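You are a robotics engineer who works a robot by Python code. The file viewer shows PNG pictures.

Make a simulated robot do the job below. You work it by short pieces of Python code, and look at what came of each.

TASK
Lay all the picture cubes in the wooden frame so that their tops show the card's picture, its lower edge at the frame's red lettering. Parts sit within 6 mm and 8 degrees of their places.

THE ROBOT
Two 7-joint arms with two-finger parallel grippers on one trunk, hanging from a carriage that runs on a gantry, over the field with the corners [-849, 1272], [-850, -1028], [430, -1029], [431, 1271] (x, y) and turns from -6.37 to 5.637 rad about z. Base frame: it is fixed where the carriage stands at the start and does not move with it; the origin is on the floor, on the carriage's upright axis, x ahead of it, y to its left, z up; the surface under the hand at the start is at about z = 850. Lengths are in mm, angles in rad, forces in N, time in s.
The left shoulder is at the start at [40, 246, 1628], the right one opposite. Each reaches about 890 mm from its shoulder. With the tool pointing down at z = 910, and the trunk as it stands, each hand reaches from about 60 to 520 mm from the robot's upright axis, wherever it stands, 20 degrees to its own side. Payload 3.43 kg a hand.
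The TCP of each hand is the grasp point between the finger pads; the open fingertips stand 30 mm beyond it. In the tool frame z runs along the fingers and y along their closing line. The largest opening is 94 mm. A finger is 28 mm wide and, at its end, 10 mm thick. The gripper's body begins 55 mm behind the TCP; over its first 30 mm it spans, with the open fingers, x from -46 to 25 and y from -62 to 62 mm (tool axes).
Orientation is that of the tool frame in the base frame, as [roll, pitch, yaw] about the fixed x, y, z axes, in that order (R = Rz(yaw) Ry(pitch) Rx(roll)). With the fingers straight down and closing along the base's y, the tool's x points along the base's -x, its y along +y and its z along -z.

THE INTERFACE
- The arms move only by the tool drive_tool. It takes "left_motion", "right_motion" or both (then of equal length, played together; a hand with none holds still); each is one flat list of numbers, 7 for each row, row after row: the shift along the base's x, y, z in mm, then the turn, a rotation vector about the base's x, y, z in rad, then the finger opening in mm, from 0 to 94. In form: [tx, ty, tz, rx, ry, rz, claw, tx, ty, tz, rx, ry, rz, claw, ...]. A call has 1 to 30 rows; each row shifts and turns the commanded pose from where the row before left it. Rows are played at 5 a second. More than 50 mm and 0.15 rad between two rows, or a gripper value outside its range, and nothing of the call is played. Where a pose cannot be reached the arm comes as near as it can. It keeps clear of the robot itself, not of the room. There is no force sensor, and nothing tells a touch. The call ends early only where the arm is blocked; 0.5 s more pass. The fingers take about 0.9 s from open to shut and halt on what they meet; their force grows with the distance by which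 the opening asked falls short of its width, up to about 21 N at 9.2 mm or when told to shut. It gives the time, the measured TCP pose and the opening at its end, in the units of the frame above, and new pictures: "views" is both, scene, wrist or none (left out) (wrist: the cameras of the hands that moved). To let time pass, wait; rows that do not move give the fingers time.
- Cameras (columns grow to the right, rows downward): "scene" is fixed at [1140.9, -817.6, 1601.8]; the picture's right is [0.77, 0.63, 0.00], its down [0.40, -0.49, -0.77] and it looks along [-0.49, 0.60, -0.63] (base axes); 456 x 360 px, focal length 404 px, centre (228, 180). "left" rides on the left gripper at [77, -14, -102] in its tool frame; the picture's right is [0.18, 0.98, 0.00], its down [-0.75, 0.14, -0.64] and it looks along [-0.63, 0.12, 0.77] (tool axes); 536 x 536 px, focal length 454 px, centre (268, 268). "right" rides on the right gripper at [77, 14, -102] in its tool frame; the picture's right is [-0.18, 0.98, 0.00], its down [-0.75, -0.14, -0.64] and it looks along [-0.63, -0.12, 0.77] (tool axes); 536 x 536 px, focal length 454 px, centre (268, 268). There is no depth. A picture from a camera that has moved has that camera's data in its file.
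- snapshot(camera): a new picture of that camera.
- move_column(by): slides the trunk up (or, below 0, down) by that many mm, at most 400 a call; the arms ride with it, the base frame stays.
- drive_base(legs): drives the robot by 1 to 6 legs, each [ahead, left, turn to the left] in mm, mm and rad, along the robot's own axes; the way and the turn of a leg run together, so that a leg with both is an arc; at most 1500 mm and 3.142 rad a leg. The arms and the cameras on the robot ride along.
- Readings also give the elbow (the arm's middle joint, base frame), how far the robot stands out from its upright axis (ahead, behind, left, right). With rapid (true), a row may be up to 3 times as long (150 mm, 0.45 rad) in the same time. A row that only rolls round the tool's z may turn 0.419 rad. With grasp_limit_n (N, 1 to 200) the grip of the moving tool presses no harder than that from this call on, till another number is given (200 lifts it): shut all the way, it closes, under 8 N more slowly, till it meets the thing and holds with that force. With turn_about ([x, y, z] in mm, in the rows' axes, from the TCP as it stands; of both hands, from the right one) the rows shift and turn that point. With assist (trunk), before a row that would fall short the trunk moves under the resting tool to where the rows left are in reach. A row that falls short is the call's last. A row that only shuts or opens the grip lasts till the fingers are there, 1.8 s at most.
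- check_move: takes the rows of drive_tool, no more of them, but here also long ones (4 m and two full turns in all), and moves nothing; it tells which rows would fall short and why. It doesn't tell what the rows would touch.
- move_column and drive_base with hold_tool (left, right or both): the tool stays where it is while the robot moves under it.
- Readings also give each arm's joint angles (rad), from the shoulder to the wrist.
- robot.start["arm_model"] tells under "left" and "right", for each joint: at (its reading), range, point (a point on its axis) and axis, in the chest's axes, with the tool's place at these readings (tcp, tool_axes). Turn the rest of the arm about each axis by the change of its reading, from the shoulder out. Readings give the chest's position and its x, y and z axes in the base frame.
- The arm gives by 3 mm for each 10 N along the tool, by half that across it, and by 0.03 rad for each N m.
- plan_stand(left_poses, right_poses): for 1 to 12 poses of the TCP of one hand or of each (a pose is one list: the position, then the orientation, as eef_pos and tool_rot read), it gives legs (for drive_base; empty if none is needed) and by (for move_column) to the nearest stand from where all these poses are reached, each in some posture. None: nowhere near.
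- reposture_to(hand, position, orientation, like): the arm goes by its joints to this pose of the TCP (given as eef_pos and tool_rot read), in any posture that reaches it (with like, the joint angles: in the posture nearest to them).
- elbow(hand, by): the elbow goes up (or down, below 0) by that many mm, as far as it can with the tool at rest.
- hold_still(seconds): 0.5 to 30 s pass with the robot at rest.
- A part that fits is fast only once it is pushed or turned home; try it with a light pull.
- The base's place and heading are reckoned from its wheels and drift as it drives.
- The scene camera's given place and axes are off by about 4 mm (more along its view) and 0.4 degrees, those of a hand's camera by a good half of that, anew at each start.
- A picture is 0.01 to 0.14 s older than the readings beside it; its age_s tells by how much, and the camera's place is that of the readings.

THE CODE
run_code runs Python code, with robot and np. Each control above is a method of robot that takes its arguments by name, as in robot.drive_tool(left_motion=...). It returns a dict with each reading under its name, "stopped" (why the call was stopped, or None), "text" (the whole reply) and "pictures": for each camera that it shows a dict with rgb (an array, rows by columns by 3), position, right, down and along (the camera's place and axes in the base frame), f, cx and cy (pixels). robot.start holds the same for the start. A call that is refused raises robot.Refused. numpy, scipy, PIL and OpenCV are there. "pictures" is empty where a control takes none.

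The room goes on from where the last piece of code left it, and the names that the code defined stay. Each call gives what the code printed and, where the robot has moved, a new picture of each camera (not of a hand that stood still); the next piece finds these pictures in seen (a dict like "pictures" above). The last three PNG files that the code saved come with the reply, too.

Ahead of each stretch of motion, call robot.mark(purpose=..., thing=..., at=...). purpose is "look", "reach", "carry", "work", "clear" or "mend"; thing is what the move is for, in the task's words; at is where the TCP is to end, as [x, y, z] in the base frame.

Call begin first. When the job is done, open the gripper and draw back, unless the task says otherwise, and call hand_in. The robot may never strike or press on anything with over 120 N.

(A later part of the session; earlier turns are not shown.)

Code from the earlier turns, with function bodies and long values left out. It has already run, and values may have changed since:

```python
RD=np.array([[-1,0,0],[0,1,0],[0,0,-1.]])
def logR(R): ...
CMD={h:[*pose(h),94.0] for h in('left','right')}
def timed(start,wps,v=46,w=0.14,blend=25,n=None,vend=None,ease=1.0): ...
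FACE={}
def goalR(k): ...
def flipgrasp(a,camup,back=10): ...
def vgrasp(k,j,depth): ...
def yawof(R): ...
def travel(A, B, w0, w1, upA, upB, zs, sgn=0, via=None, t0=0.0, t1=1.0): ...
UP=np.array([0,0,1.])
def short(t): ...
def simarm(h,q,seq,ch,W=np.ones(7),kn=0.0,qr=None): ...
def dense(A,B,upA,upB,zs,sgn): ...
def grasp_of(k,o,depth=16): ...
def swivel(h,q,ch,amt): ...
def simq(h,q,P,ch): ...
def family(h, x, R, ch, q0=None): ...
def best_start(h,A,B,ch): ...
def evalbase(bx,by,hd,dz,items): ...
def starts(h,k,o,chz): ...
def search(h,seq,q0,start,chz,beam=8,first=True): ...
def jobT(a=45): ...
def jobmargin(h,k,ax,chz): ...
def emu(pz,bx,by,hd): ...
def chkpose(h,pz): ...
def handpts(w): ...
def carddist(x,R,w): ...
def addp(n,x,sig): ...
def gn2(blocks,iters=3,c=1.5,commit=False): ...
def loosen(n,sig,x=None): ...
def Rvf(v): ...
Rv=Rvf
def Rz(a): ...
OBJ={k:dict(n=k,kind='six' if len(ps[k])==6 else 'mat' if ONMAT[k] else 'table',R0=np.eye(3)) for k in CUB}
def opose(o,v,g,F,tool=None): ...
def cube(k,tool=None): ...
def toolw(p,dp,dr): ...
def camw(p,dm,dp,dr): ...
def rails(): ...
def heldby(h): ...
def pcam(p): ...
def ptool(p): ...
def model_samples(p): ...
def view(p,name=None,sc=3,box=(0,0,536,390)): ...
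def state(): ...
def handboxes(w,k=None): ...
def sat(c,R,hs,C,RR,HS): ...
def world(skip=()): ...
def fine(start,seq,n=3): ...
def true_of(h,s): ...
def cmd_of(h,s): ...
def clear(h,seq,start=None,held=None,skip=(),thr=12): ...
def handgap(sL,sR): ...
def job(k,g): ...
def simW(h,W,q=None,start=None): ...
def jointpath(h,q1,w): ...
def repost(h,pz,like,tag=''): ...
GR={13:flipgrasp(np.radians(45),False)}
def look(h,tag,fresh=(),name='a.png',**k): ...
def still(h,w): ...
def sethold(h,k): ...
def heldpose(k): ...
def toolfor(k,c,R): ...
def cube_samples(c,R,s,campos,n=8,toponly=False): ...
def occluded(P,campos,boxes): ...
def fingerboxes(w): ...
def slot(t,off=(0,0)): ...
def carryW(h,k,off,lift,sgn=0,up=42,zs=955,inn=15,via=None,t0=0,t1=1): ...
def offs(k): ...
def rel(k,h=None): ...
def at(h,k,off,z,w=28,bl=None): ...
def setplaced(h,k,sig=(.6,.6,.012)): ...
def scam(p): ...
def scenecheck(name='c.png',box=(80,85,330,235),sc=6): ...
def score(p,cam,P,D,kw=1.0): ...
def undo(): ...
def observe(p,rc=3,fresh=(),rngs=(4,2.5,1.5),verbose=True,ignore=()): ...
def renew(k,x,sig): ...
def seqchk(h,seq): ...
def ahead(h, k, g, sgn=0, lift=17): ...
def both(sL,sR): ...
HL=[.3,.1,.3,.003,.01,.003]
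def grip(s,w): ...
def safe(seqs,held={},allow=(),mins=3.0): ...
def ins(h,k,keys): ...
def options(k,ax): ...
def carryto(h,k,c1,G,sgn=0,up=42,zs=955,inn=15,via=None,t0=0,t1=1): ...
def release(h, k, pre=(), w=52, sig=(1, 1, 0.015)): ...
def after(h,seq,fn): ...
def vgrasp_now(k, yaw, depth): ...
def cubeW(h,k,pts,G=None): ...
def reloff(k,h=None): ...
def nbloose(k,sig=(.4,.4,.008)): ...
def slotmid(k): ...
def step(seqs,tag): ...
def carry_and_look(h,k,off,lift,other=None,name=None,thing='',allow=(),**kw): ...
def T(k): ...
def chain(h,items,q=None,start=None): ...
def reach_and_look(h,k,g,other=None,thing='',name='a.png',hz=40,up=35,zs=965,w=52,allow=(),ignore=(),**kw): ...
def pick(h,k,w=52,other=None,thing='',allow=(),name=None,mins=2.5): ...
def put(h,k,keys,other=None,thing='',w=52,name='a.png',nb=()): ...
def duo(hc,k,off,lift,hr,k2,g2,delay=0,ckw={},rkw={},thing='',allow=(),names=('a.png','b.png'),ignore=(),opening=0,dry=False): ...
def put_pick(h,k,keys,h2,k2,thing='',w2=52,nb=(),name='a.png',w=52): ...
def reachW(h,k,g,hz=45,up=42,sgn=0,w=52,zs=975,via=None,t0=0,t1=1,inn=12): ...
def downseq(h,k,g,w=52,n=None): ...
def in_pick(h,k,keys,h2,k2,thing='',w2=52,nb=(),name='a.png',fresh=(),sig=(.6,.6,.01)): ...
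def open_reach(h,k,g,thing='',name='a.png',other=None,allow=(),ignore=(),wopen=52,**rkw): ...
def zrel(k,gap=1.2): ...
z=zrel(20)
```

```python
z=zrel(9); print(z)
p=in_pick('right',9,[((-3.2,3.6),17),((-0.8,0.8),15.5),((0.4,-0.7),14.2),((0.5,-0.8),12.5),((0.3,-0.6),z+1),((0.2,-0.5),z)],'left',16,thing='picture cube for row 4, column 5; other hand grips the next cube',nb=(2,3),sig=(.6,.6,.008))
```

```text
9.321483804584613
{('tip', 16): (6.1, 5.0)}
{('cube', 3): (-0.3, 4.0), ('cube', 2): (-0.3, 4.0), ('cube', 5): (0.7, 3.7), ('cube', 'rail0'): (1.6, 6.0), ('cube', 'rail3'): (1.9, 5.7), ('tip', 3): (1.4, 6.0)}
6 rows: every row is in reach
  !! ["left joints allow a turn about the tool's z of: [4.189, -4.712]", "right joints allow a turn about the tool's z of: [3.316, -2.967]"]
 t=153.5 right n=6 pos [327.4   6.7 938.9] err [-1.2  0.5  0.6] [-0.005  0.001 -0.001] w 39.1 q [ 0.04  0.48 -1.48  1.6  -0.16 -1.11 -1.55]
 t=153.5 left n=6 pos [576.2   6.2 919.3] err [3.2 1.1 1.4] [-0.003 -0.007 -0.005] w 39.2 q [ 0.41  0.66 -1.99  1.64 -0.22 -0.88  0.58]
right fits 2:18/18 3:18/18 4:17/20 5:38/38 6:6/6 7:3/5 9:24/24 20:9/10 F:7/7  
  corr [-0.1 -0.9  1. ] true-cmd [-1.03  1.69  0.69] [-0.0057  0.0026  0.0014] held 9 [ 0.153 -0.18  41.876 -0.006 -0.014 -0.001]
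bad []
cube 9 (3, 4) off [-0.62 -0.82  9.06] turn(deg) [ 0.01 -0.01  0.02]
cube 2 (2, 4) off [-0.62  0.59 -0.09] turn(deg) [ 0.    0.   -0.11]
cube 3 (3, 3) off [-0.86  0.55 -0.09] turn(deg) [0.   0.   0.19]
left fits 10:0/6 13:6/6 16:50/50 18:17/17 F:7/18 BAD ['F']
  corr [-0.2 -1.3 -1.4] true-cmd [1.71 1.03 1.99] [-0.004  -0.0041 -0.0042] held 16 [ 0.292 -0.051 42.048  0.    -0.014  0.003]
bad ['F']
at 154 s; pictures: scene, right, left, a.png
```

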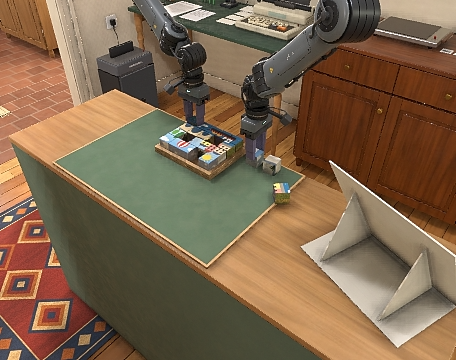

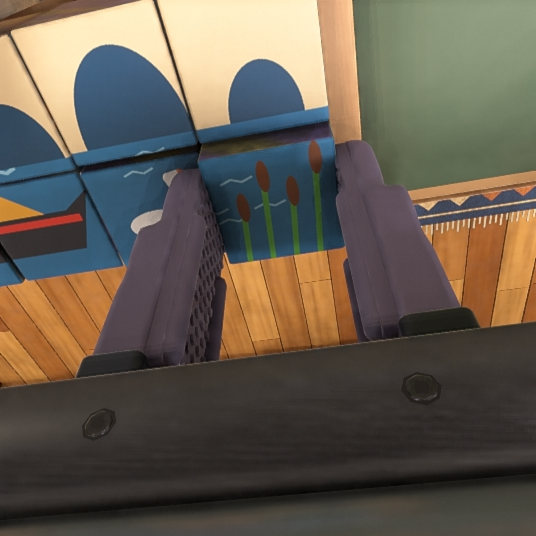

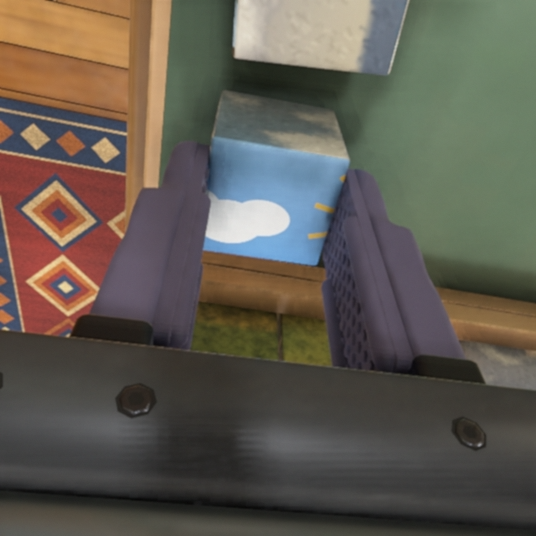

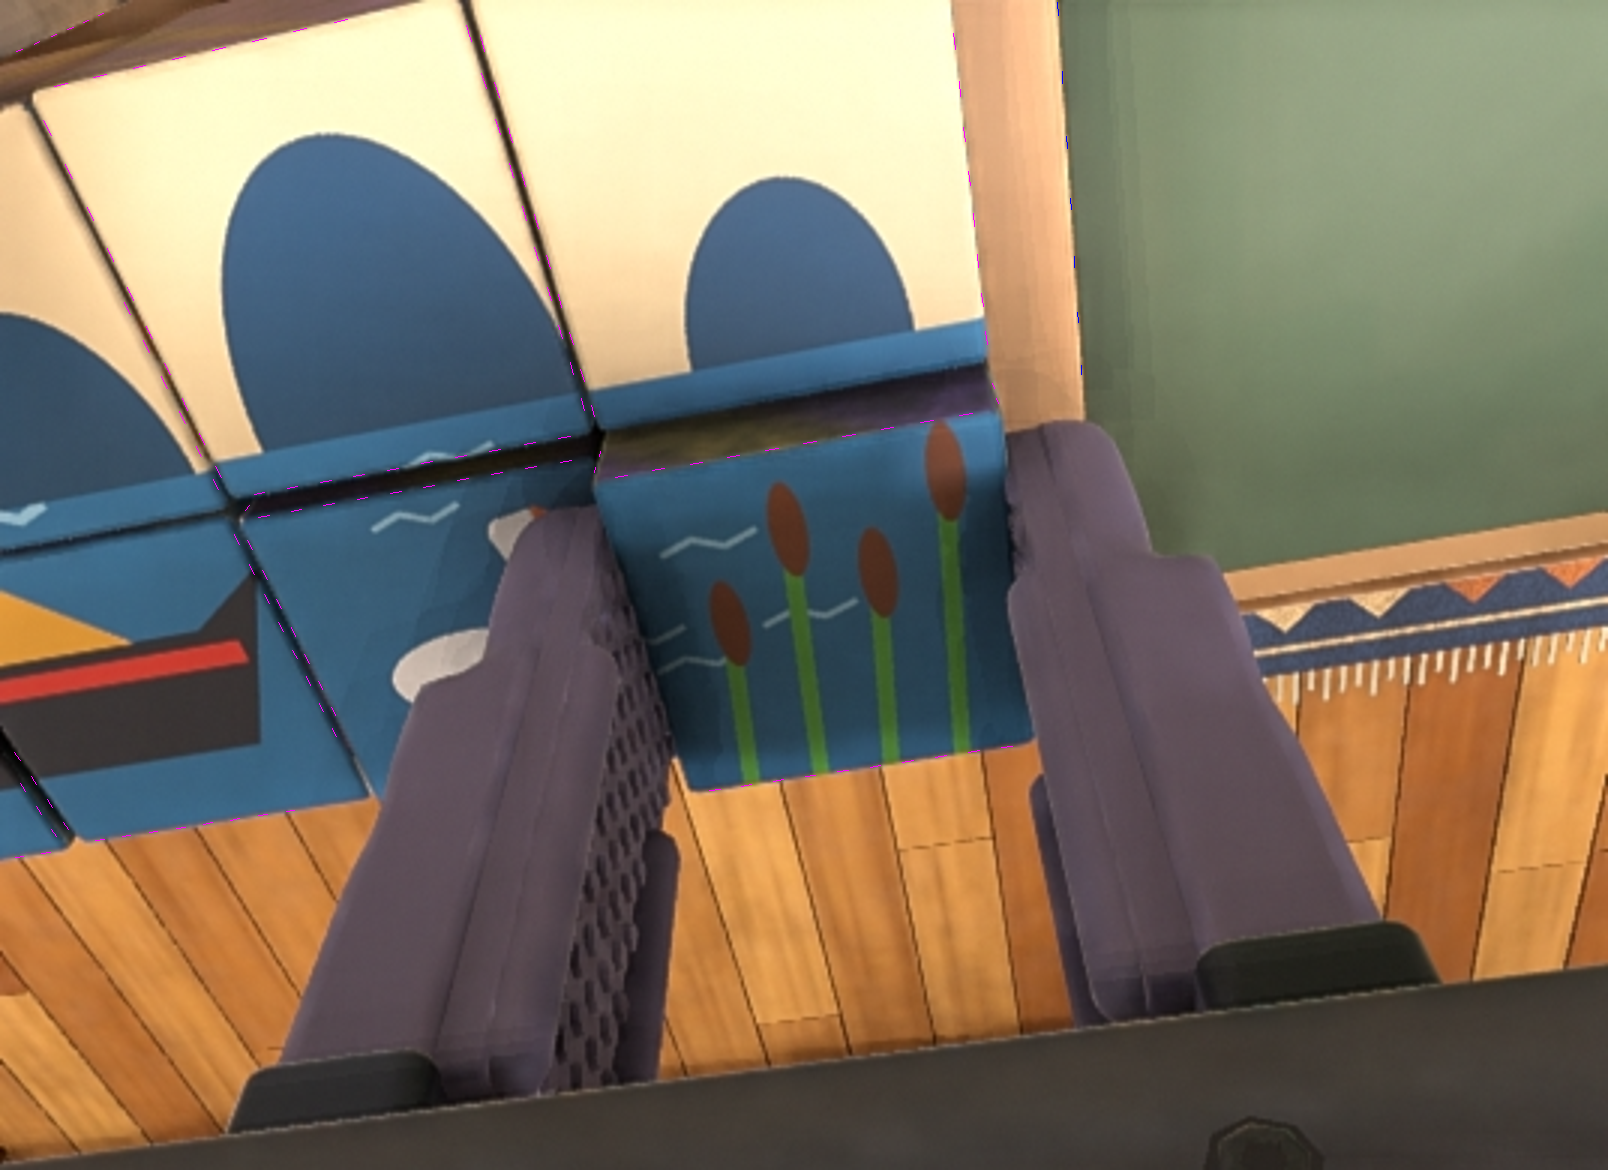

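```python
robot.mark(purpose='clear',thing='picture cube for row 4, column 5',at=[float(v) for v in CMD['right'][0]])
step({'right':release('right',9,(),w=50)},'put9'); p=look('right','put9',fresh=(9,),name='a.png'); print(p['bad'],rel(9),rel(2),rel(3),slotmid(16),sep='\n')
```

```text
!! ["right joints allow a turn about the tool's z of: [3.316, -2.967]"]
 t=154.3 right n=1 pos [327.4   6.7 938.9] err [-1.2  0.5  0.6] [-0.005  0.001 -0.001] w 50.5 q [ 0.04  0.48 -1.48  1.6  -0.16 -1.11 -1.55]
right fits 2:18/18 3:27/27 4:12/14 5:38/38 6:6/6 7:4/5 9:30/30 20:9/9 F:7/7  
  corr [-0.2 -0.8  1. ] true-cmd [-1.09  1.77  0.75] [-0.0054  0.0026  0.0007]
[]
cube 9 (3, 4) off [-0.37 -1.21 -0.09] turn(deg) [ 0.    0.   -0.11]
cube 2 (2, 4) off [-0.66  0.59 -0.09] turn(deg) [ 0.    0.   -0.11]
cube 3 (3, 3) off [-0.8   0.56 -0.09] turn(deg) [0.   0.   0.12]
[(-2.13, 1.87), (None, 0.35)]
at 154 s; pictures: scene, right, a.png
```

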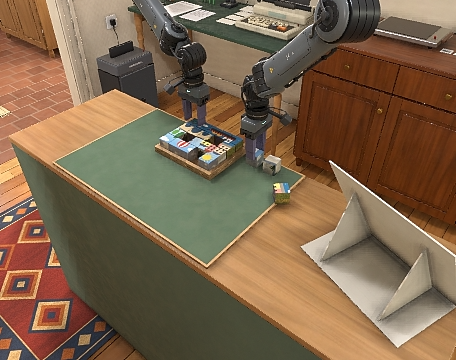

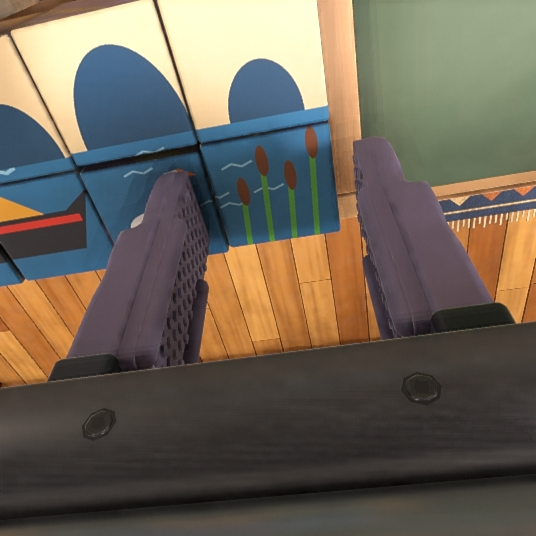

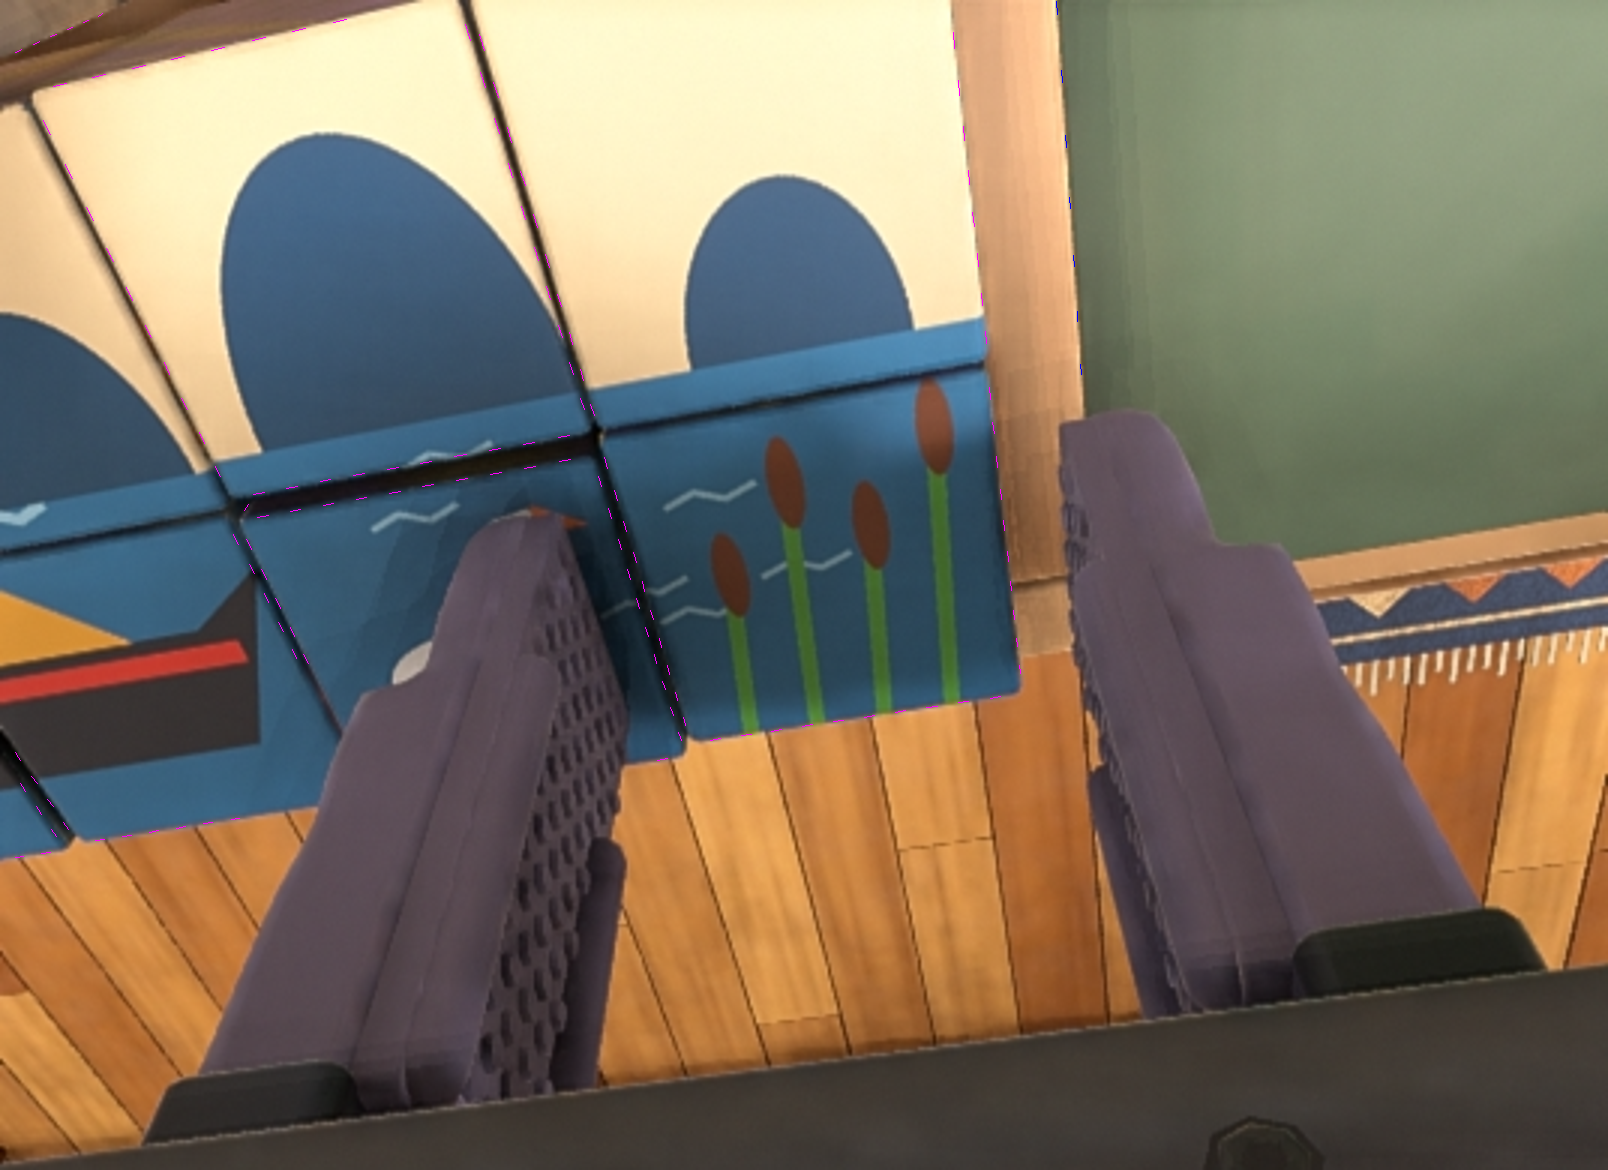

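```python
x,R,w=CMD['right']
sR=timed(CMD['right'],[(x+[0,0,35],R,w,25),(np.array([170,-10,1040.]),R,w)])
sL=timed(CMD['left'],carryW('left',16,np.array([-0.1,-3.0]),46,inn=8,zs=962,up=55),vend=10)
if safe(both(sL,sR),allow=[('cube','mat'),('tip',3)]):
    robot.mark(purpose='carry',thing='picture cube for row 1, column 2; other hand draws back',at=[float(v) for v in sL[-1][0]])
    step(both(sL,sR),'hov16'); loosen(OBJ[16]['n'],HL); p=look('left','hov16',fresh=(16,),name='a.png'); print(rel(16,'left'),slotmid(16))
```

```text
left 14 {'cube-mat': (7.3, 0.3), 'cube-6': (6.3, 14.0), 'cube-8': (6.3, 14.0), 'cube-11': (6.3, 14.0), 'cube-14': (6.3, 14.0), 'cube-17': (6.3, 14.0)}
right 6 {'tip-2': (8.0, 0.3), 'tip-3': (7.8, 0.3), 'tip-5': (9.0, 0.3), 'tip-9': (7.6, 0.3)}
hands (140, 'wrist', 'body', 0.5)
14 rows: every row is in reach
  !! ["left joints allow a turn about the tool's z of: [6.109, -3.142]", "right joints allow a turn about the tool's z of: [4.712, -2.443]"]
 t=157.6 left n=14 pos [ 452.2 -119.6  974.9] err [2.5 0.5 0.7] [ 0.005 -0.002 -0.003] w 39.2 q [ 0.07  0.4  -1.05  1.58 -0.76 -1.17  1.85]
 t=157.6 right n=14 pos [ 167.8   -9.1 1039.3] err [-2.2  0.9 -0.7] [-0.005  0.001 -0.001] w 50.5 q [-0.09  1.   -1.18  2.08 -0.46 -1.04 -1.42]
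left fits 1:29/31 6:13/13 8:26/28 11:21/22 14:14/15 16:49/50 17:22/22  
  corr [-0.2 -0.1 -0.5] true-cmd [ 2.12 -0.32  0.98] [ 0.0039 -0.0022 -0.0005] held 16 [ 0.284 -0.028 42.272  0.001 -0.014  0.001]
cube 16 (0, 1) off [ 0.25 -4.02 44.77] turn(deg) [0.45 0.14 0.33] [(-2.12, 1.87), (None, 0.43)]
at 158 s; pictures: scene, right, left, a.png
```

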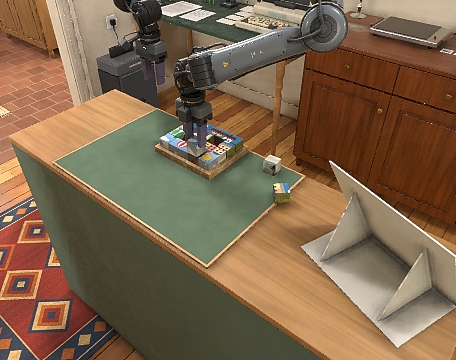

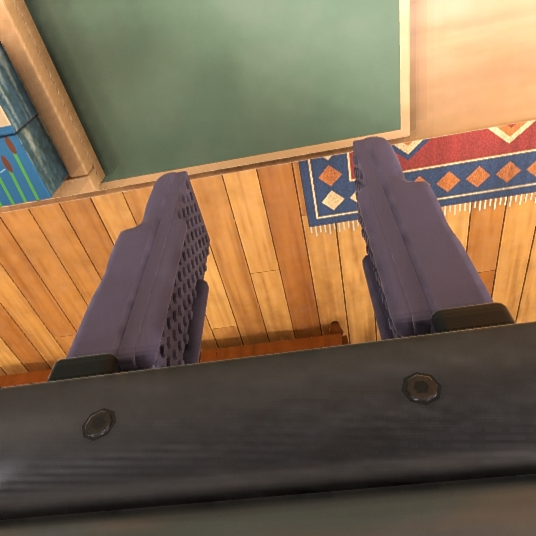

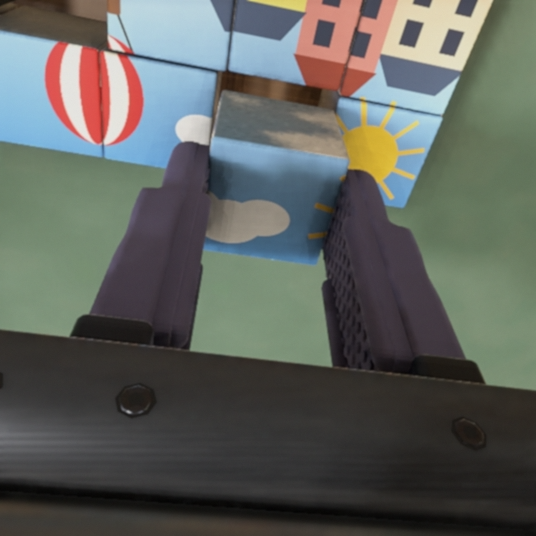

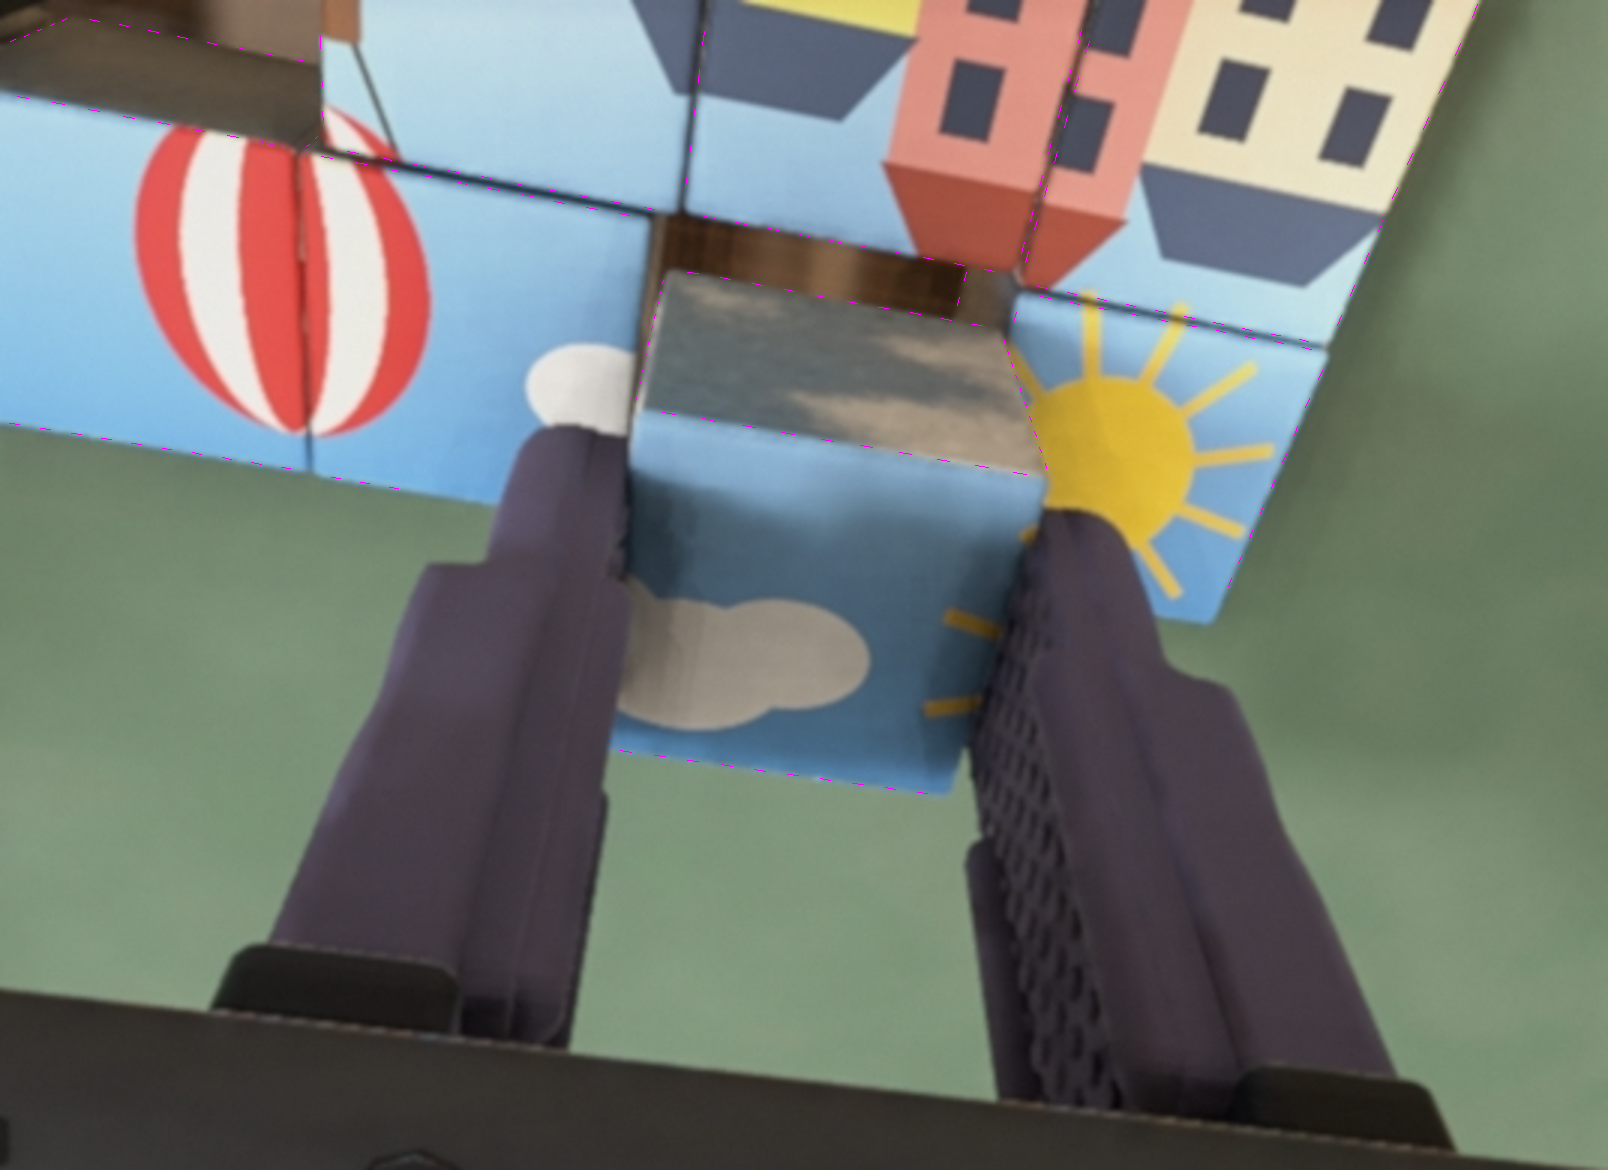

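```python
z=zrel(16); print(z)
p=in_pick('left',16,[((0,-3.8),42),((-0.1,-3.5),38),((-0.1,-3.0),31),((0,-1.8),22),((0,-0.4),16),((0.1,0.1),12.5),((0.1,0.0),z+1),((0.1,-0.1),z+.2)],None,None,thing='picture cube for row 1, column 2',nb=(11,14,17),sig=(.4,.5,.008))
```

```text
8.928176334434209
{('cube', 8): (1.4, 8.0), ('cube', 14): (2.2, 3.0), ('cube', 17): (1.9, 6.0), ('cube', 6): (0.1, 6.0), ('cube', 11): (0.4, 6.0), ('cube', 'rail2'): (1.3, 7.7), ('tip', 14): (1.3, 8.0), ('tip', 17): (1.4, 8.0)}
8 rows: every row is in reach
  !! ["left joints allow a turn about the tool's z of: [6.109, -3.142]"]
 t=159.5 left n=8 pos [ 451.5 -114.7  939.9] err [2.1 1.2 1.4] [0.    0.002 0.003] w 39.2 q [ 0.12  0.39 -1.18  1.47 -0.58 -1.07  1.78]
left fits 1:14/16 6:16/16 8:33/37 11:14/14 14:13/13 16:24/25 17:17/17  
  corr [ 0.8 -0.8 -1.5] true-cmd [1.74 0.34 1.44] [-0.0018  0.0019  0.0039] held 16 [ 0.154 -0.    42.15   0.002 -0.022 -0.002]
bad []
cube 16 (0, 1) off [-0.43  0.18  9.68] turn(deg) [-0.76  0.29  0.4 ]
cube 11 (1, 1) off [ 0.7  -0.51 -0.09] turn(deg) [0.   0.   0.05]
cube 14 (0, 2) off [-1.12 -0.5  -0.09] turn(deg) [0.   0.   0.25]
cube 17 (0, 0) off [ 0.69 -0.85 -0.09] turn(deg) [ 0.    0.   -0.15]
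at 160 s; pictures: scene, left, a.png
```

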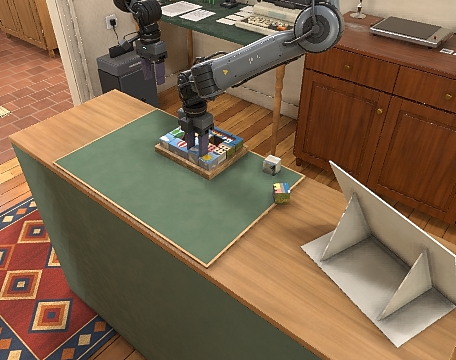

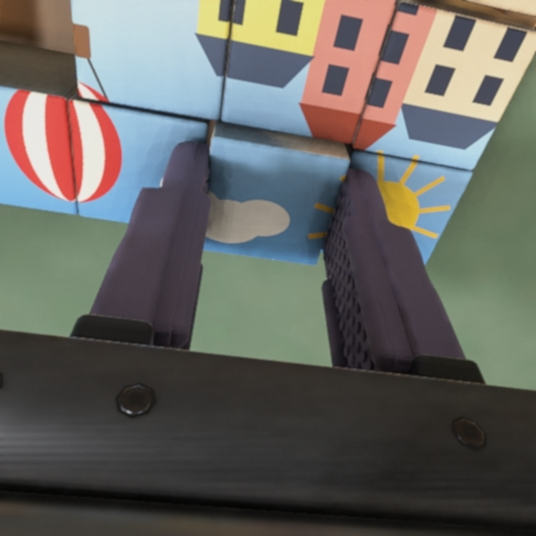

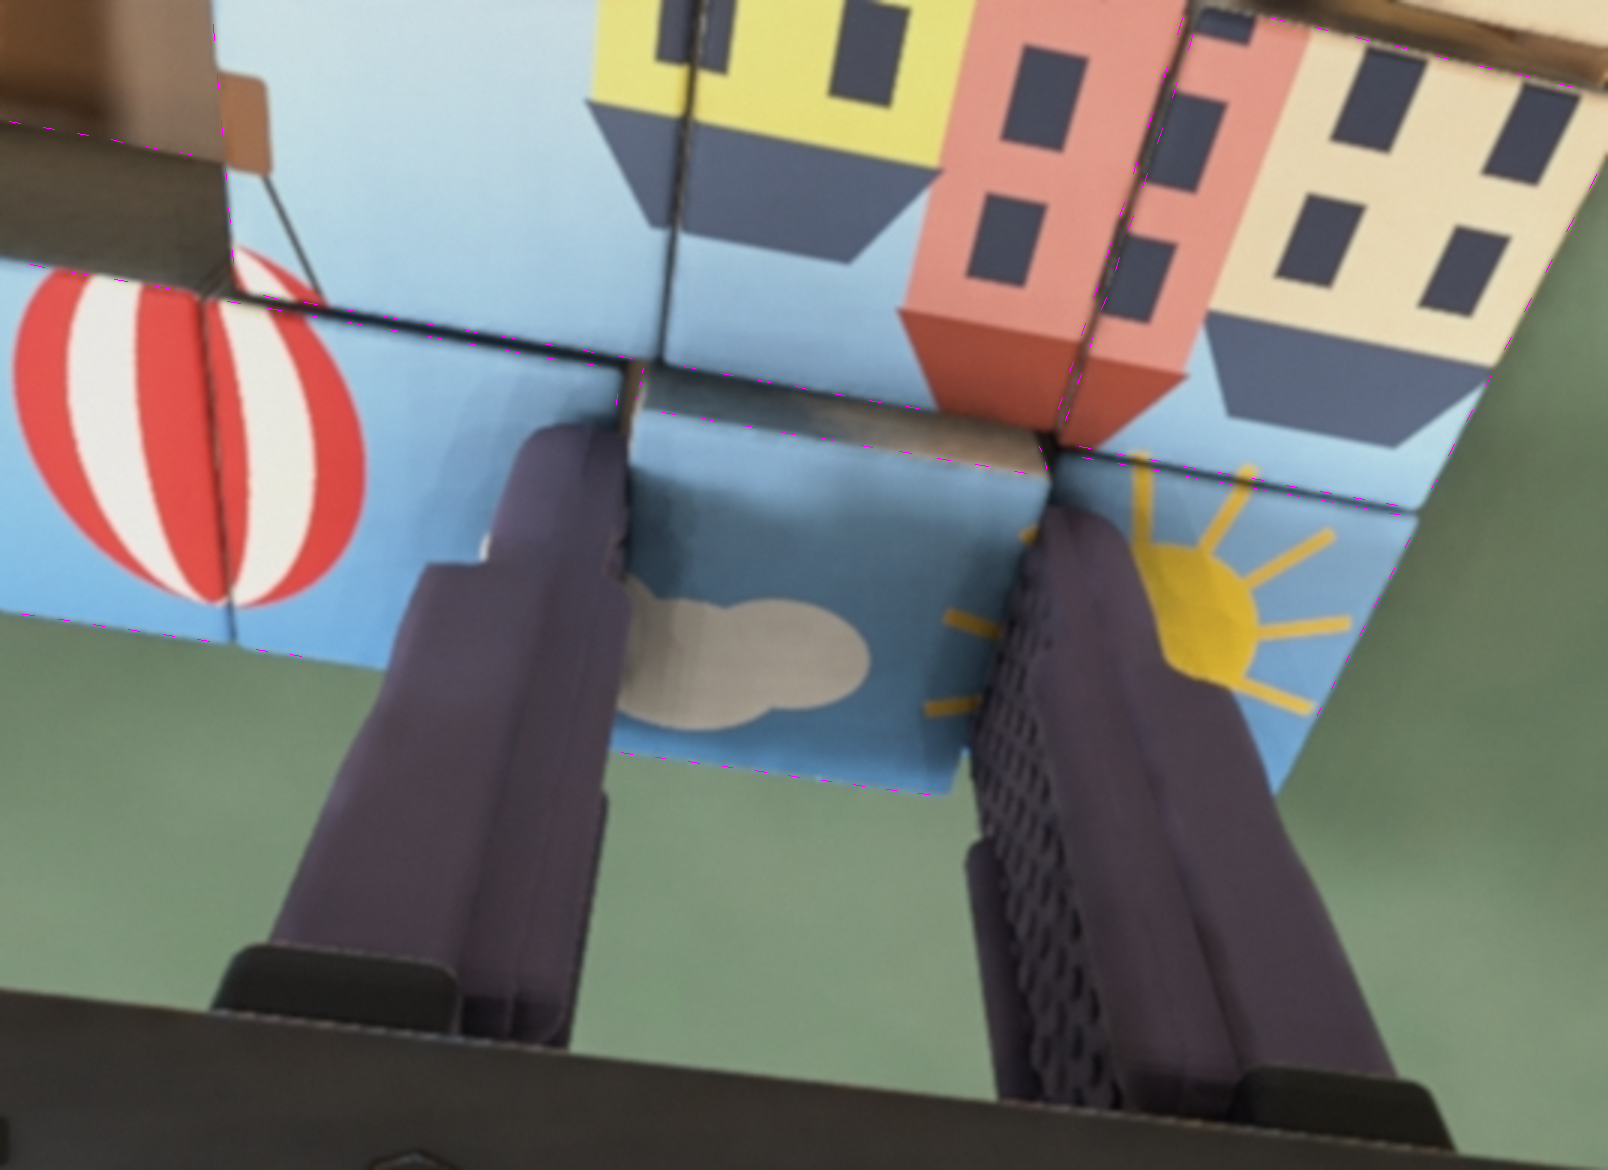

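```python
robot.mark(purpose='clear',thing='picture cube for row 1, column 2',at=[float(v) for v in CMD['left'][0]])
step({'left':release('left',16,(),w=50)},'put16'); p=look('left','put16',fresh=(16,),name='a.png'); print(p['bad'],rel(16),slotmid(18),slotmid(19),sep='\n')
print(FACE[18],goalR(18).round(2),cube(18),sep='\n')
h='left'
for a in (45,):
  for camup in (False,True):
    g=flipgrasp(np.radians(a),camup); c,R=cube(18); A=(c+R@g[0],R@g[1]); print(a,camup,A[0].round(),A[1].round(2).tolist())
```

```text
!! ["left joints allow a turn about the tool's z of: [6.109, -3.142]"]
 t=160.5 left n=1 pos [ 451.6 -114.6  939.7] err [2.2 1.3 1.2] [0.    0.002 0.003] w 49.8 q [ 0.12  0.39 -1.18  1.47 -0.58 -1.07  1.77]
left fits 1:12/16 6:16/16 8:32/37 11:9/10 14:20/22 16:25/30 17:27/28  
  corr [ 0.8 -0.7 -1.5] true-cmd [1.7  0.49 1.34] [-0.0023  0.0029  0.0033]
[]
cube 16 (0, 1) off [-0.54  0.43 -0.09] turn(deg) [0.   0.   0.18]
[(-0.32, 2.78), (-1.53, 0.61)]
[(-3.15, 2.14), (-1.49, 1.42)]
{'t': (1, 3), 'n': array([0., 1., 0.]), 'up': array([1., 0., 0.])}
[[-0.  0. -1.]
 [-1.  0.  0.]
 [ 0.  1.  0.]]
(array([637.22615569,   6.48489864, 877.87942682]), array([[ 0.99541086, -0.09569333,  0.        ],
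       [ 0.09569333,  0.99541086,  0.        ],
       [ 0.        ,  0.        ,  1.        ]]))
45 False [635.  35. 906.] [[-0.07, 1.0, 0.07], [0.7, 0.1, -0.7], [-0.71, 0.0, -0.71]]
45 True [635.  35. 906.] [[0.07, -1.0, 0.07], [-0.7, -0.1, -0.7], [0.71, 0.0, -0.71]]
at 161 s; pictures: scene, left, a.png
```

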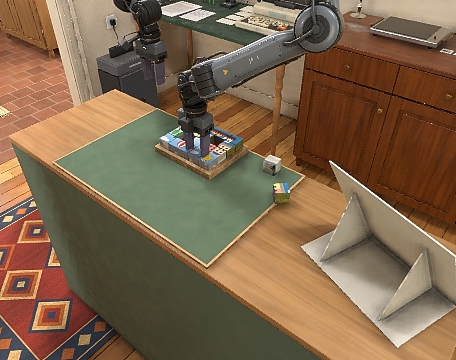

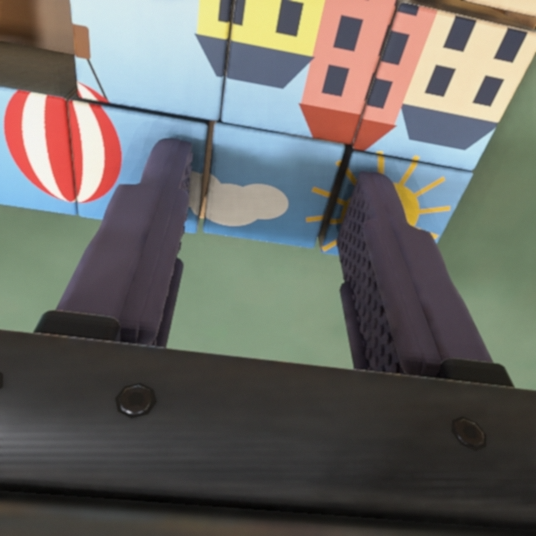

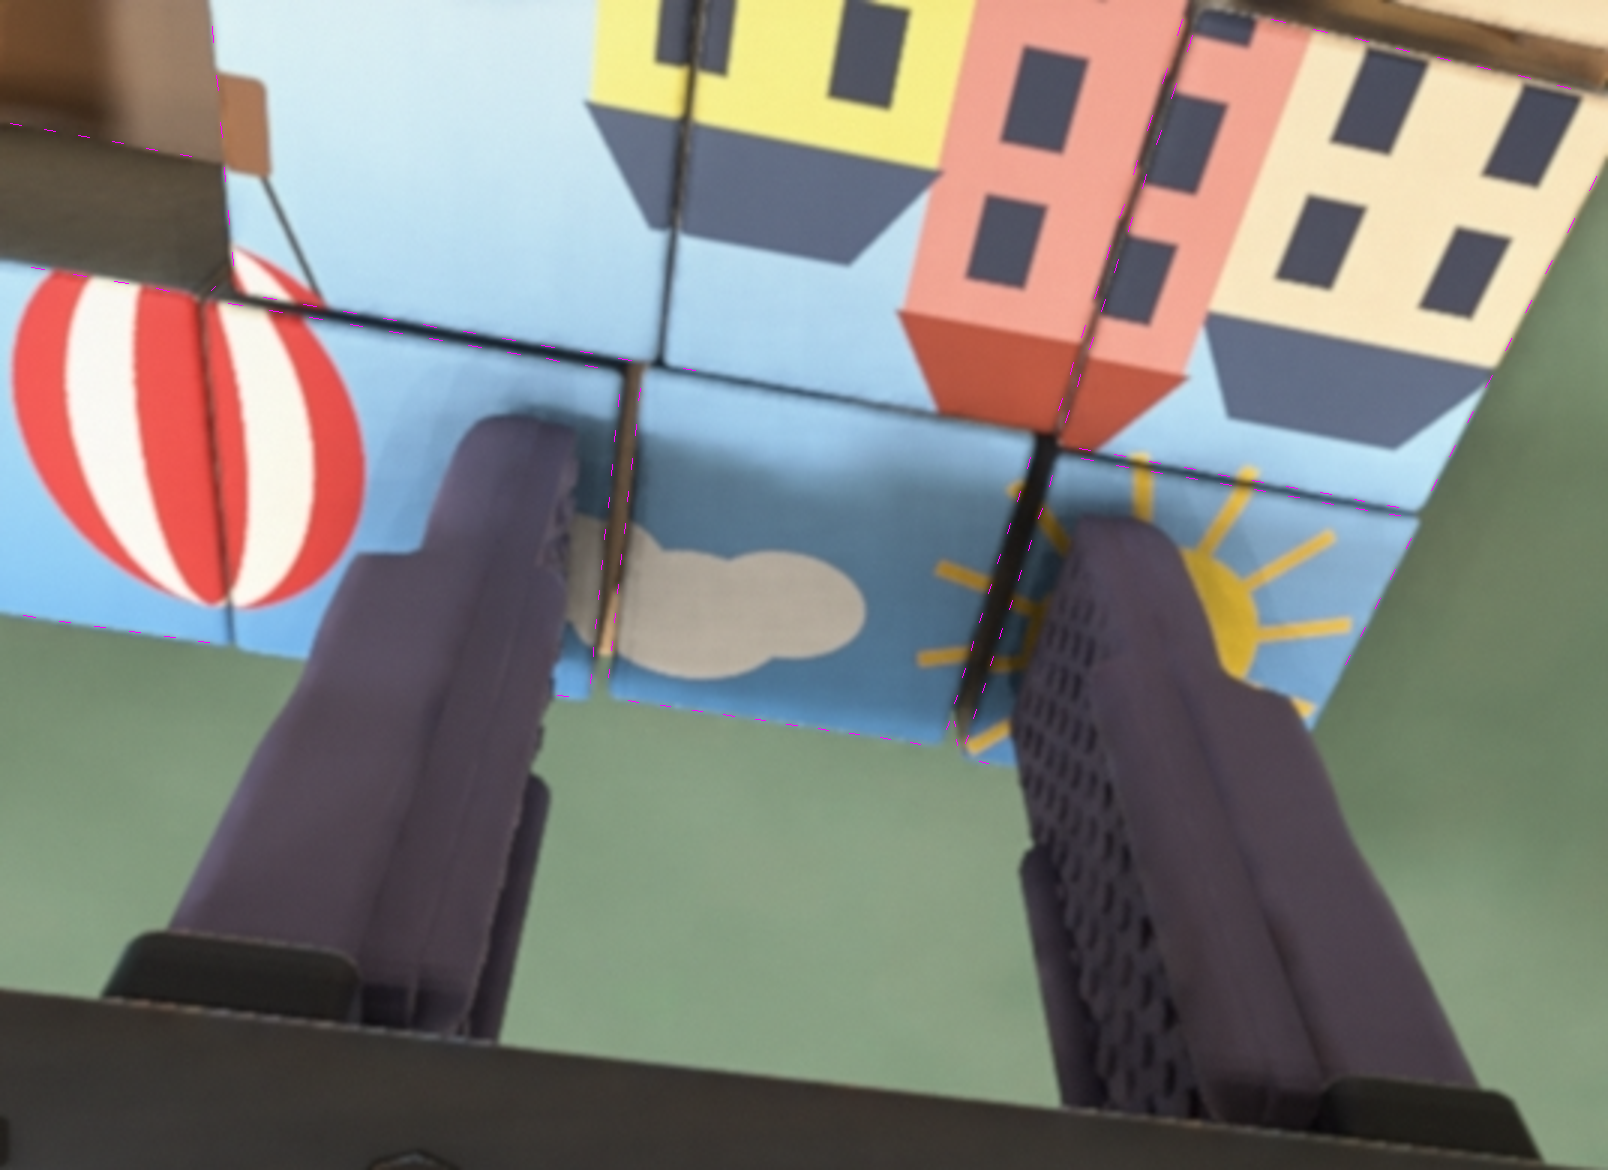

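```python
h='left'; g18=flipgrasp(np.radians(45),False,back=6); c,R=cube(18); A=(c+R@g18[0],R@g18[1]); ax=-A[1][:,2]
pre=cmd_of(h,(A[0]+38*ax,A[1]))
W1=travel(CMD[h],pre,CMD[h][2],54,25*UP,10*UP,965,0)
s1=timed(CMD[h],W1,vend=14); print(len(s1),pre[0].round(),simW(h,W1),seqchk(h,s1),clear(h,s1,thr=25))
Ac=cmd_of(h,(A[0],A[1]))
def tipW(cs,yaw=0,lift=16):
    G=Rz(yaw)@Rv([np.pi/2,0,0]); cs=np.array([cs[0],cs[1],c[2]]); out=[]; d=logR(G@R.T)
    for t in np.linspace(0,1,13)[1:]:
        u=np.clip((t-.1)/.8,0,1); Rt=Rv(d*u)@R; zz=lift*min(1,np.sin(np.pi*t)*2.0)+8.3*np.sin(np.pi*u)*0.5
        cc=c+(cs-c)*(3*u*u-2*u**3)+[0,0,zz]; out.append((*cmd_of(h,(cc+Rt@g18[0],Rt@g18[1]))[:2],28,1e3))
    out[-1]=out[-1][:3]; return out,G,cs
for cs,yaw in (((637,2),0),((610,-30),0),((595,-60),0),((595,-60),-0.4),((610,-20),-0.4),((610,-20),-0.8)):
    W2,G,c2=tipW(cs,yaw); up=cmd_of(h,(c2+[0,0,42],Rz(yaw-np.pi/2)@RD))
    W=W1+[(Ac[0],Ac[1],54,0.1)]+W2[:-1]+[(*W2[-1],0.1),(up[0],up[1],52)]
    s=timed(CMD[h],W); print(cs,yaw,len(s),simW(h,W),seqchk(h,s),{k:v for k,v in clear(h,s[len(s1):],start=s1[-1],skip=(18,),thr=22).items()})
```

```text
9 [631.  58. 929.] (array([-0.06,  0.38, -2.32,  0.99,  1.47, -0.87,  1.32]), array([1.09, 0.78, 0.  , 0.77, 0.  , 0.74, 1.2 ]), 348) every row is in reach {('tip', 6): (10.5, 0.3), ('tip', 11): (8.8, 0.3), ('tip', 14): (8.8, 0.3), ('tip', 16): (8.6, 0.3), ('tip', 8): (8.7, 0.3), ('tip', 17): (8.5, 0.3), ('tip', 13): (22.1, 5.0), ('tip', 10): (21.3, 5.0), ('tip', 18): (15.8, 9.0)}
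(637, 2) 0 26 (array([ 0.28,  0.83, -1.83,  1.65, -0.13, -0.78,  1.88]), array([1.1 , 0.76, 0.  , 0.77, 0.  , 0.75, 0.77]), 344) every row is in reach {('tip', 'mat'): (14.2, 11.0)}
(610, -30) 0 26 (array([ 0.3 ,  0.77, -1.74,  1.63, -0.26, -0.81,  1.93]), array([1.1 , 0.72, 0.  , 0.7 , 0.  , 0.75, 0.77]), 321) every row is in reach {('tip', 'mat'): (14.2, 11.0)}
(595, -60) 0 26 (array([ 0.32,  0.73, -1.67,  1.59, -0.37, -0.81,  1.97]), array([1.1 , 0.59, 0.  , 0.48, 0.  , 0.75, 0.78]), 279) every row is in reach {('tip', 'mat'): (14.2, 11.0)}
(595, -60) -0.4 27 (array([ 0.27,  0.74, -1.6 ,  1.59, -0.37, -0.82,  1.51]), array([1.11, 0.43, 0.  , 0.29, 0.  , 0.75, 1.02]), 223) every row is in reach {('tip', 'mat'): (14.4, 12.0), ('body', 17): (18.7, 12.0)}
(610, -20) -0.4 27 (array([ 0.22,  0.78, -1.67,  1.63, -0.23, -0.82,  1.46]), array([1.11, 0.58, 0.  , 0.61, 0.  , 0.75, 1.  ]), 277) every row is in reach {('tip', 'mat'): (14.4, 12.0), ('body', 8): (19.8, 12.0)}
(610, -20) -0.8 28 (array([ 0.12,  0.79, -1.53,  1.63, -0.22, -0.84,  0.96]), array([1.1 , 0.5 , 0.  , 0.62, 0.  , 0.75, 1.2 ]), 254) every row is in reach {('motor', 8): (14.3, 13.0), ('tip', 'mat'): (14.5, 13.0), ('body', 13): (18.9, 13.0), ('motor', 13): (21.6, 13.7)}
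at 161 s; pictures: scene
```

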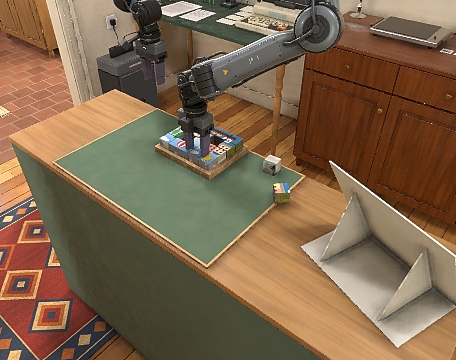

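```python
def plan18(a,cs,yaw,back=6,hz=34):
    global g18
    g18=flipgrasp(np.radians(a),False,back=back); A=(c+R@g18[0],R@g18[1]); ax=-A[1][:,2]; pre=cmd_of(h,(A[0]+hz*ax,A[1])); Ac=cmd_of(h,(A[0],A[1]))
    W1=travel(CMD[h],pre,CMD[h][2],54,25*UP,10*UP,965,0); s1=timed(CMD[h],W1,vend=14)
    W2,G,c2=tipW(cs,yaw); up=cmd_of(h,(c2+[0,0,42],Rz(yaw-np.pi/2)@RD))
    Wa=W1+[(Ac[0],Ac[1],54,0.1)]; Wb=Wa+W2[:-1]+[(*W2[-1],0.1)]; W=Wb+[(up[0],up[1],52)]
    ra=simW(h,Wa); rb=simW(h,Wb[len(Wa):],ra[0],list(Wa[-1][:3])); s=timed(CMD[h],W)
    print(a,cs,yaw,len(s),'pick',ra[0],ra[1].min(),'tip',rb[0],rb[1].min(),rb[2],seqchk(h,s),clear(h,s[len(s1):],start=s1[-1],skip=(18,),thr=25))
    return s1
for a in (40,35,30,25):
    for cs,yaw in (((637,-5),0),((620,-15),0),((620,-15),-0.25)): plan18(a,cs,yaw)
```

```text
40 (637, -5) 0 27 pick [ 0.1   0.39 -2.45  1.07  1.31 -0.99  1.54] 0.0 tip [ 0.52  0.22 -1.83  0.52 -1.26  0.19  1.95] 0.1 290 every row is in reach {('tip', 'mat'): (14.1, 12.0), ('tip', 'table'): (22.0, 12.0), ('body', 19): (21.5, 11.0)}
40 (620, -15) 0 27 pick [ 0.1   0.39 -2.45  1.07  1.31 -0.99  1.54] 0.0 tip [ 0.52  0.13 -1.83  0.38 -1.29  0.22  1.91] 0.1 259 every row is in reach {('tip', 'mat'): (14.1, 12.0), ('tip', 'table'): (22.0, 12.0)}
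40 (620, -15) -0.25 27 pick [ 0.1   0.39 -2.45  1.07  1.31 -0.99  1.54] 0.0 tip [ 0.49 -0.07 -2.09  0.16 -1.31  0.3   1.79] 0.09 193 every row is in reach {('tip', 'mat'): (14.0, 12.0), ('tip', 'table'): (21.9, 12.0)}
35 (637, -5) 0 27 pick [ 0.2   0.43 -2.5   1.21  1.21 -1.03  1.61] 0.0 tip [ 0.54  0.03 -2.46  0.32 -1.09  0.83  2.14] 0.06 234 every row is in reach {('tip', 'mat'): (12.0, 11.0), ('body', 19): (18.7, 11.0), ('tip', 'table'): (19.9, 11.0), ('finger', 'mat'): (23.2, 11.0)}
35 (620, -15) 0 27 pick [ 0.2   0.43 -2.5   1.21  1.21 -1.03  1.61] 0.0 tip [ 0.57  0.   -2.54  0.36 -1.01  0.89  2.25] 0.02 214 every row is in reach {('tip', 'mat'): (12.0, 11.0), ('tip', 'table'): (19.9, 11.0), ('finger', 'mat'): (23.2, 11.0)}
35 (620, -15) -0.25 27 pick [ 0.2   0.43 -2.5   1.21  1.21 -1.03  1.61] 0.0 tip [ 0.59 -0.11 -2.57  0.4  -1.    0.9   2.25] 0.0 193 every row is in reach {('tip', 'mat'): (12.0, 11.0), ('tip', 'table'): (19.9, 11.0), ('finger', 'mat'): (23.0, 11.0)}
30 (637, -5) 0 28 pick [ 0.27  0.49 -2.48  1.33  1.07 -1.02  1.67] 0.0 tip [ 0.58 -0.   -2.57  0.38 -0.75  1.14  2.48] 0.0 229 left hand short: row 20 (row 20: joint 3 at its end (1 is at the shoulder); short by 5.0 mm and 0.017 rad; another posture of the arm reaches the last pose) {('tip', 'mat'): (10.6, 12.0), ('body', 19): (16.2, 12.0), ('tip', 'table'): (18.5, 12.0), ('finger', 'mat'): (19.4, 12.0)}
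30 (620, -15) 0 28 pick [ 0.27  0.49 -2.48  1.33  1.07 -1.02  1.67] 0.0 tip [ 0.6  -0.03 -2.57  0.38 -0.69  1.19  2.57] 0.0 220 left hand short: row 20 (row 20: joint 3 at its end (1 is at the shoulder); short by 8.0 mm and 0.035 rad; another posture of the arm reaches the last pose) {('tip', 'mat'): (10.6, 12.0), ('tip', 'table'): (18.5, 12.0), ('finger', 'mat'): (19.4, 12.0)}
30 (620, -15) -0.25 28 pick [ 0.27  0.49 -2.48  1.33  1.07 -1.02  1.67] 0.0 tip [ 0.65 -0.13 -2.57  0.45 -0.76  1.17  2.48] 0.0 185 every row is in reach {('tip', 'mat'): (10.6, 12.0), ('tip', 'table'): (18.5, 12.0), ('finger', 'mat'): (19.2, 12.0)}
25 (637, -5) 0 28 pick [ 0.26  0.59 -2.33  1.43  0.91 -0.94  1.64] 0.15 tip [ 0.56  0.01 -2.57  0.31 -0.38  1.39  2.81] 0.0 227 every row is in reach {('body', 19): (15.1, 12.0), ('tip', 'mat'): (9.8, 12.0), ('tip', 'table'): (17.7, 12.0), ('finger', 'mat'): (18.2, 12.0)}
25 (620, -15) 0 28 pick [ 0.26  0.59 -2.33  1.43  0.91 -0.94  1.64] 0.15 tip [ 0.56 -0.01 -2.57  0.24 -0.39  1.43  2.82] 0.0 207 every row is in reach {('tip', 'mat'): (9.8, 12.0), ('tip', 'table'): (17.7, 12.0), ('finger', 'mat'): (18.2, 12.0)}
25 (620, -15) -0.25 28 pick [ 0.26  0.59 -2.33  1.43  0.91 -0.94  1.64] 0.15 tip [ 0.68 -0.09 -2.57  0.47 -0.69  1.36  2.52] 0.0 186 every row is in reach {('tip', 'mat'): (9.8, 12.0), ('tip', 'table'): (17.7, 12.0), ('finger', 'mat'): (18.0, 12.0), ('body', 17): (24.6, 12.0), ('body', 'rail1'): (24.6, 12.0), ('motor', 'mat'): (24.6, 12.0)}
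at 161 s; pictures: scene
```

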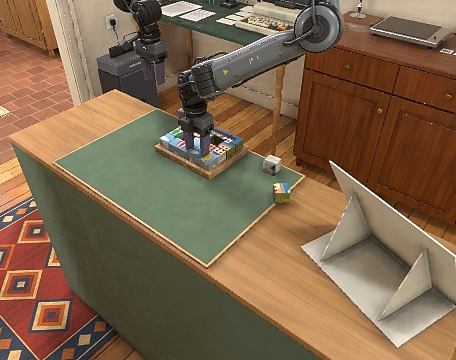

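```python
s1=plan18(43,(634,2),0.08); GR[18]=g18
if safe({'left':s1},allow=[]):
    robot.mark(purpose='reach',thing='picture cube for row 2, column 4 (picture on its side)',at=[float(v) for v in c+R@g18[0]])
    step({'left':s1},'pre18'); p=look('left','pre18',name='a.png'); print(p['bad'],cube(18)[0]-c)
```

```text
43 (634, 2) 0.08 26 pick [ 0.03  0.37 -2.39  0.97  1.35 -0.94  1.5 ] 0.0 tip [ 0.5   0.37 -1.74  0.77 -1.18  0.1   2.09] 0.09 340 every row is in reach {('tip', 'mat'): (14.1, 11.0), ('tip', 'table'): (22.0, 11.0)}
left 9 {'tip-6': (10.4, 0.3), 'tip-11': (8.7, 0.3), 'tip-14': (8.7, 0.3), 'tip-16': (8.5, 0.3), 'tip-8': (8.6, 0.3), 'tip-17': (8.4, 0.3), 'tip-18': (11.9, 9.0)}
hands (169, 'body', 'body', 0.5)
9 rows: every row is in reach
  !! ["left joints allow a turn about the tool's z of: [4.189, -1.92]"]
 t=163.3 left n=9 pos [634.   54.6 928.7] err [3.  1.1 1. ] [-0.002 -0.003  0.002] w 53.6 q [-0.17  0.47 -2.01  1.09  1.42 -0.65  1.21]
left fits 17:4/9 18:57/70 19:6/9 F:29/34 M:38/39  
  corr [-0.2 -0.1 -1.3] true-cmd [2.03 0.64 1.09] [-0.0032 -0.0036  0.0015]
[] [ 0.0023675  -0.02687825  0.02930348]
at 163 s; pictures: scene, left, a.png
```

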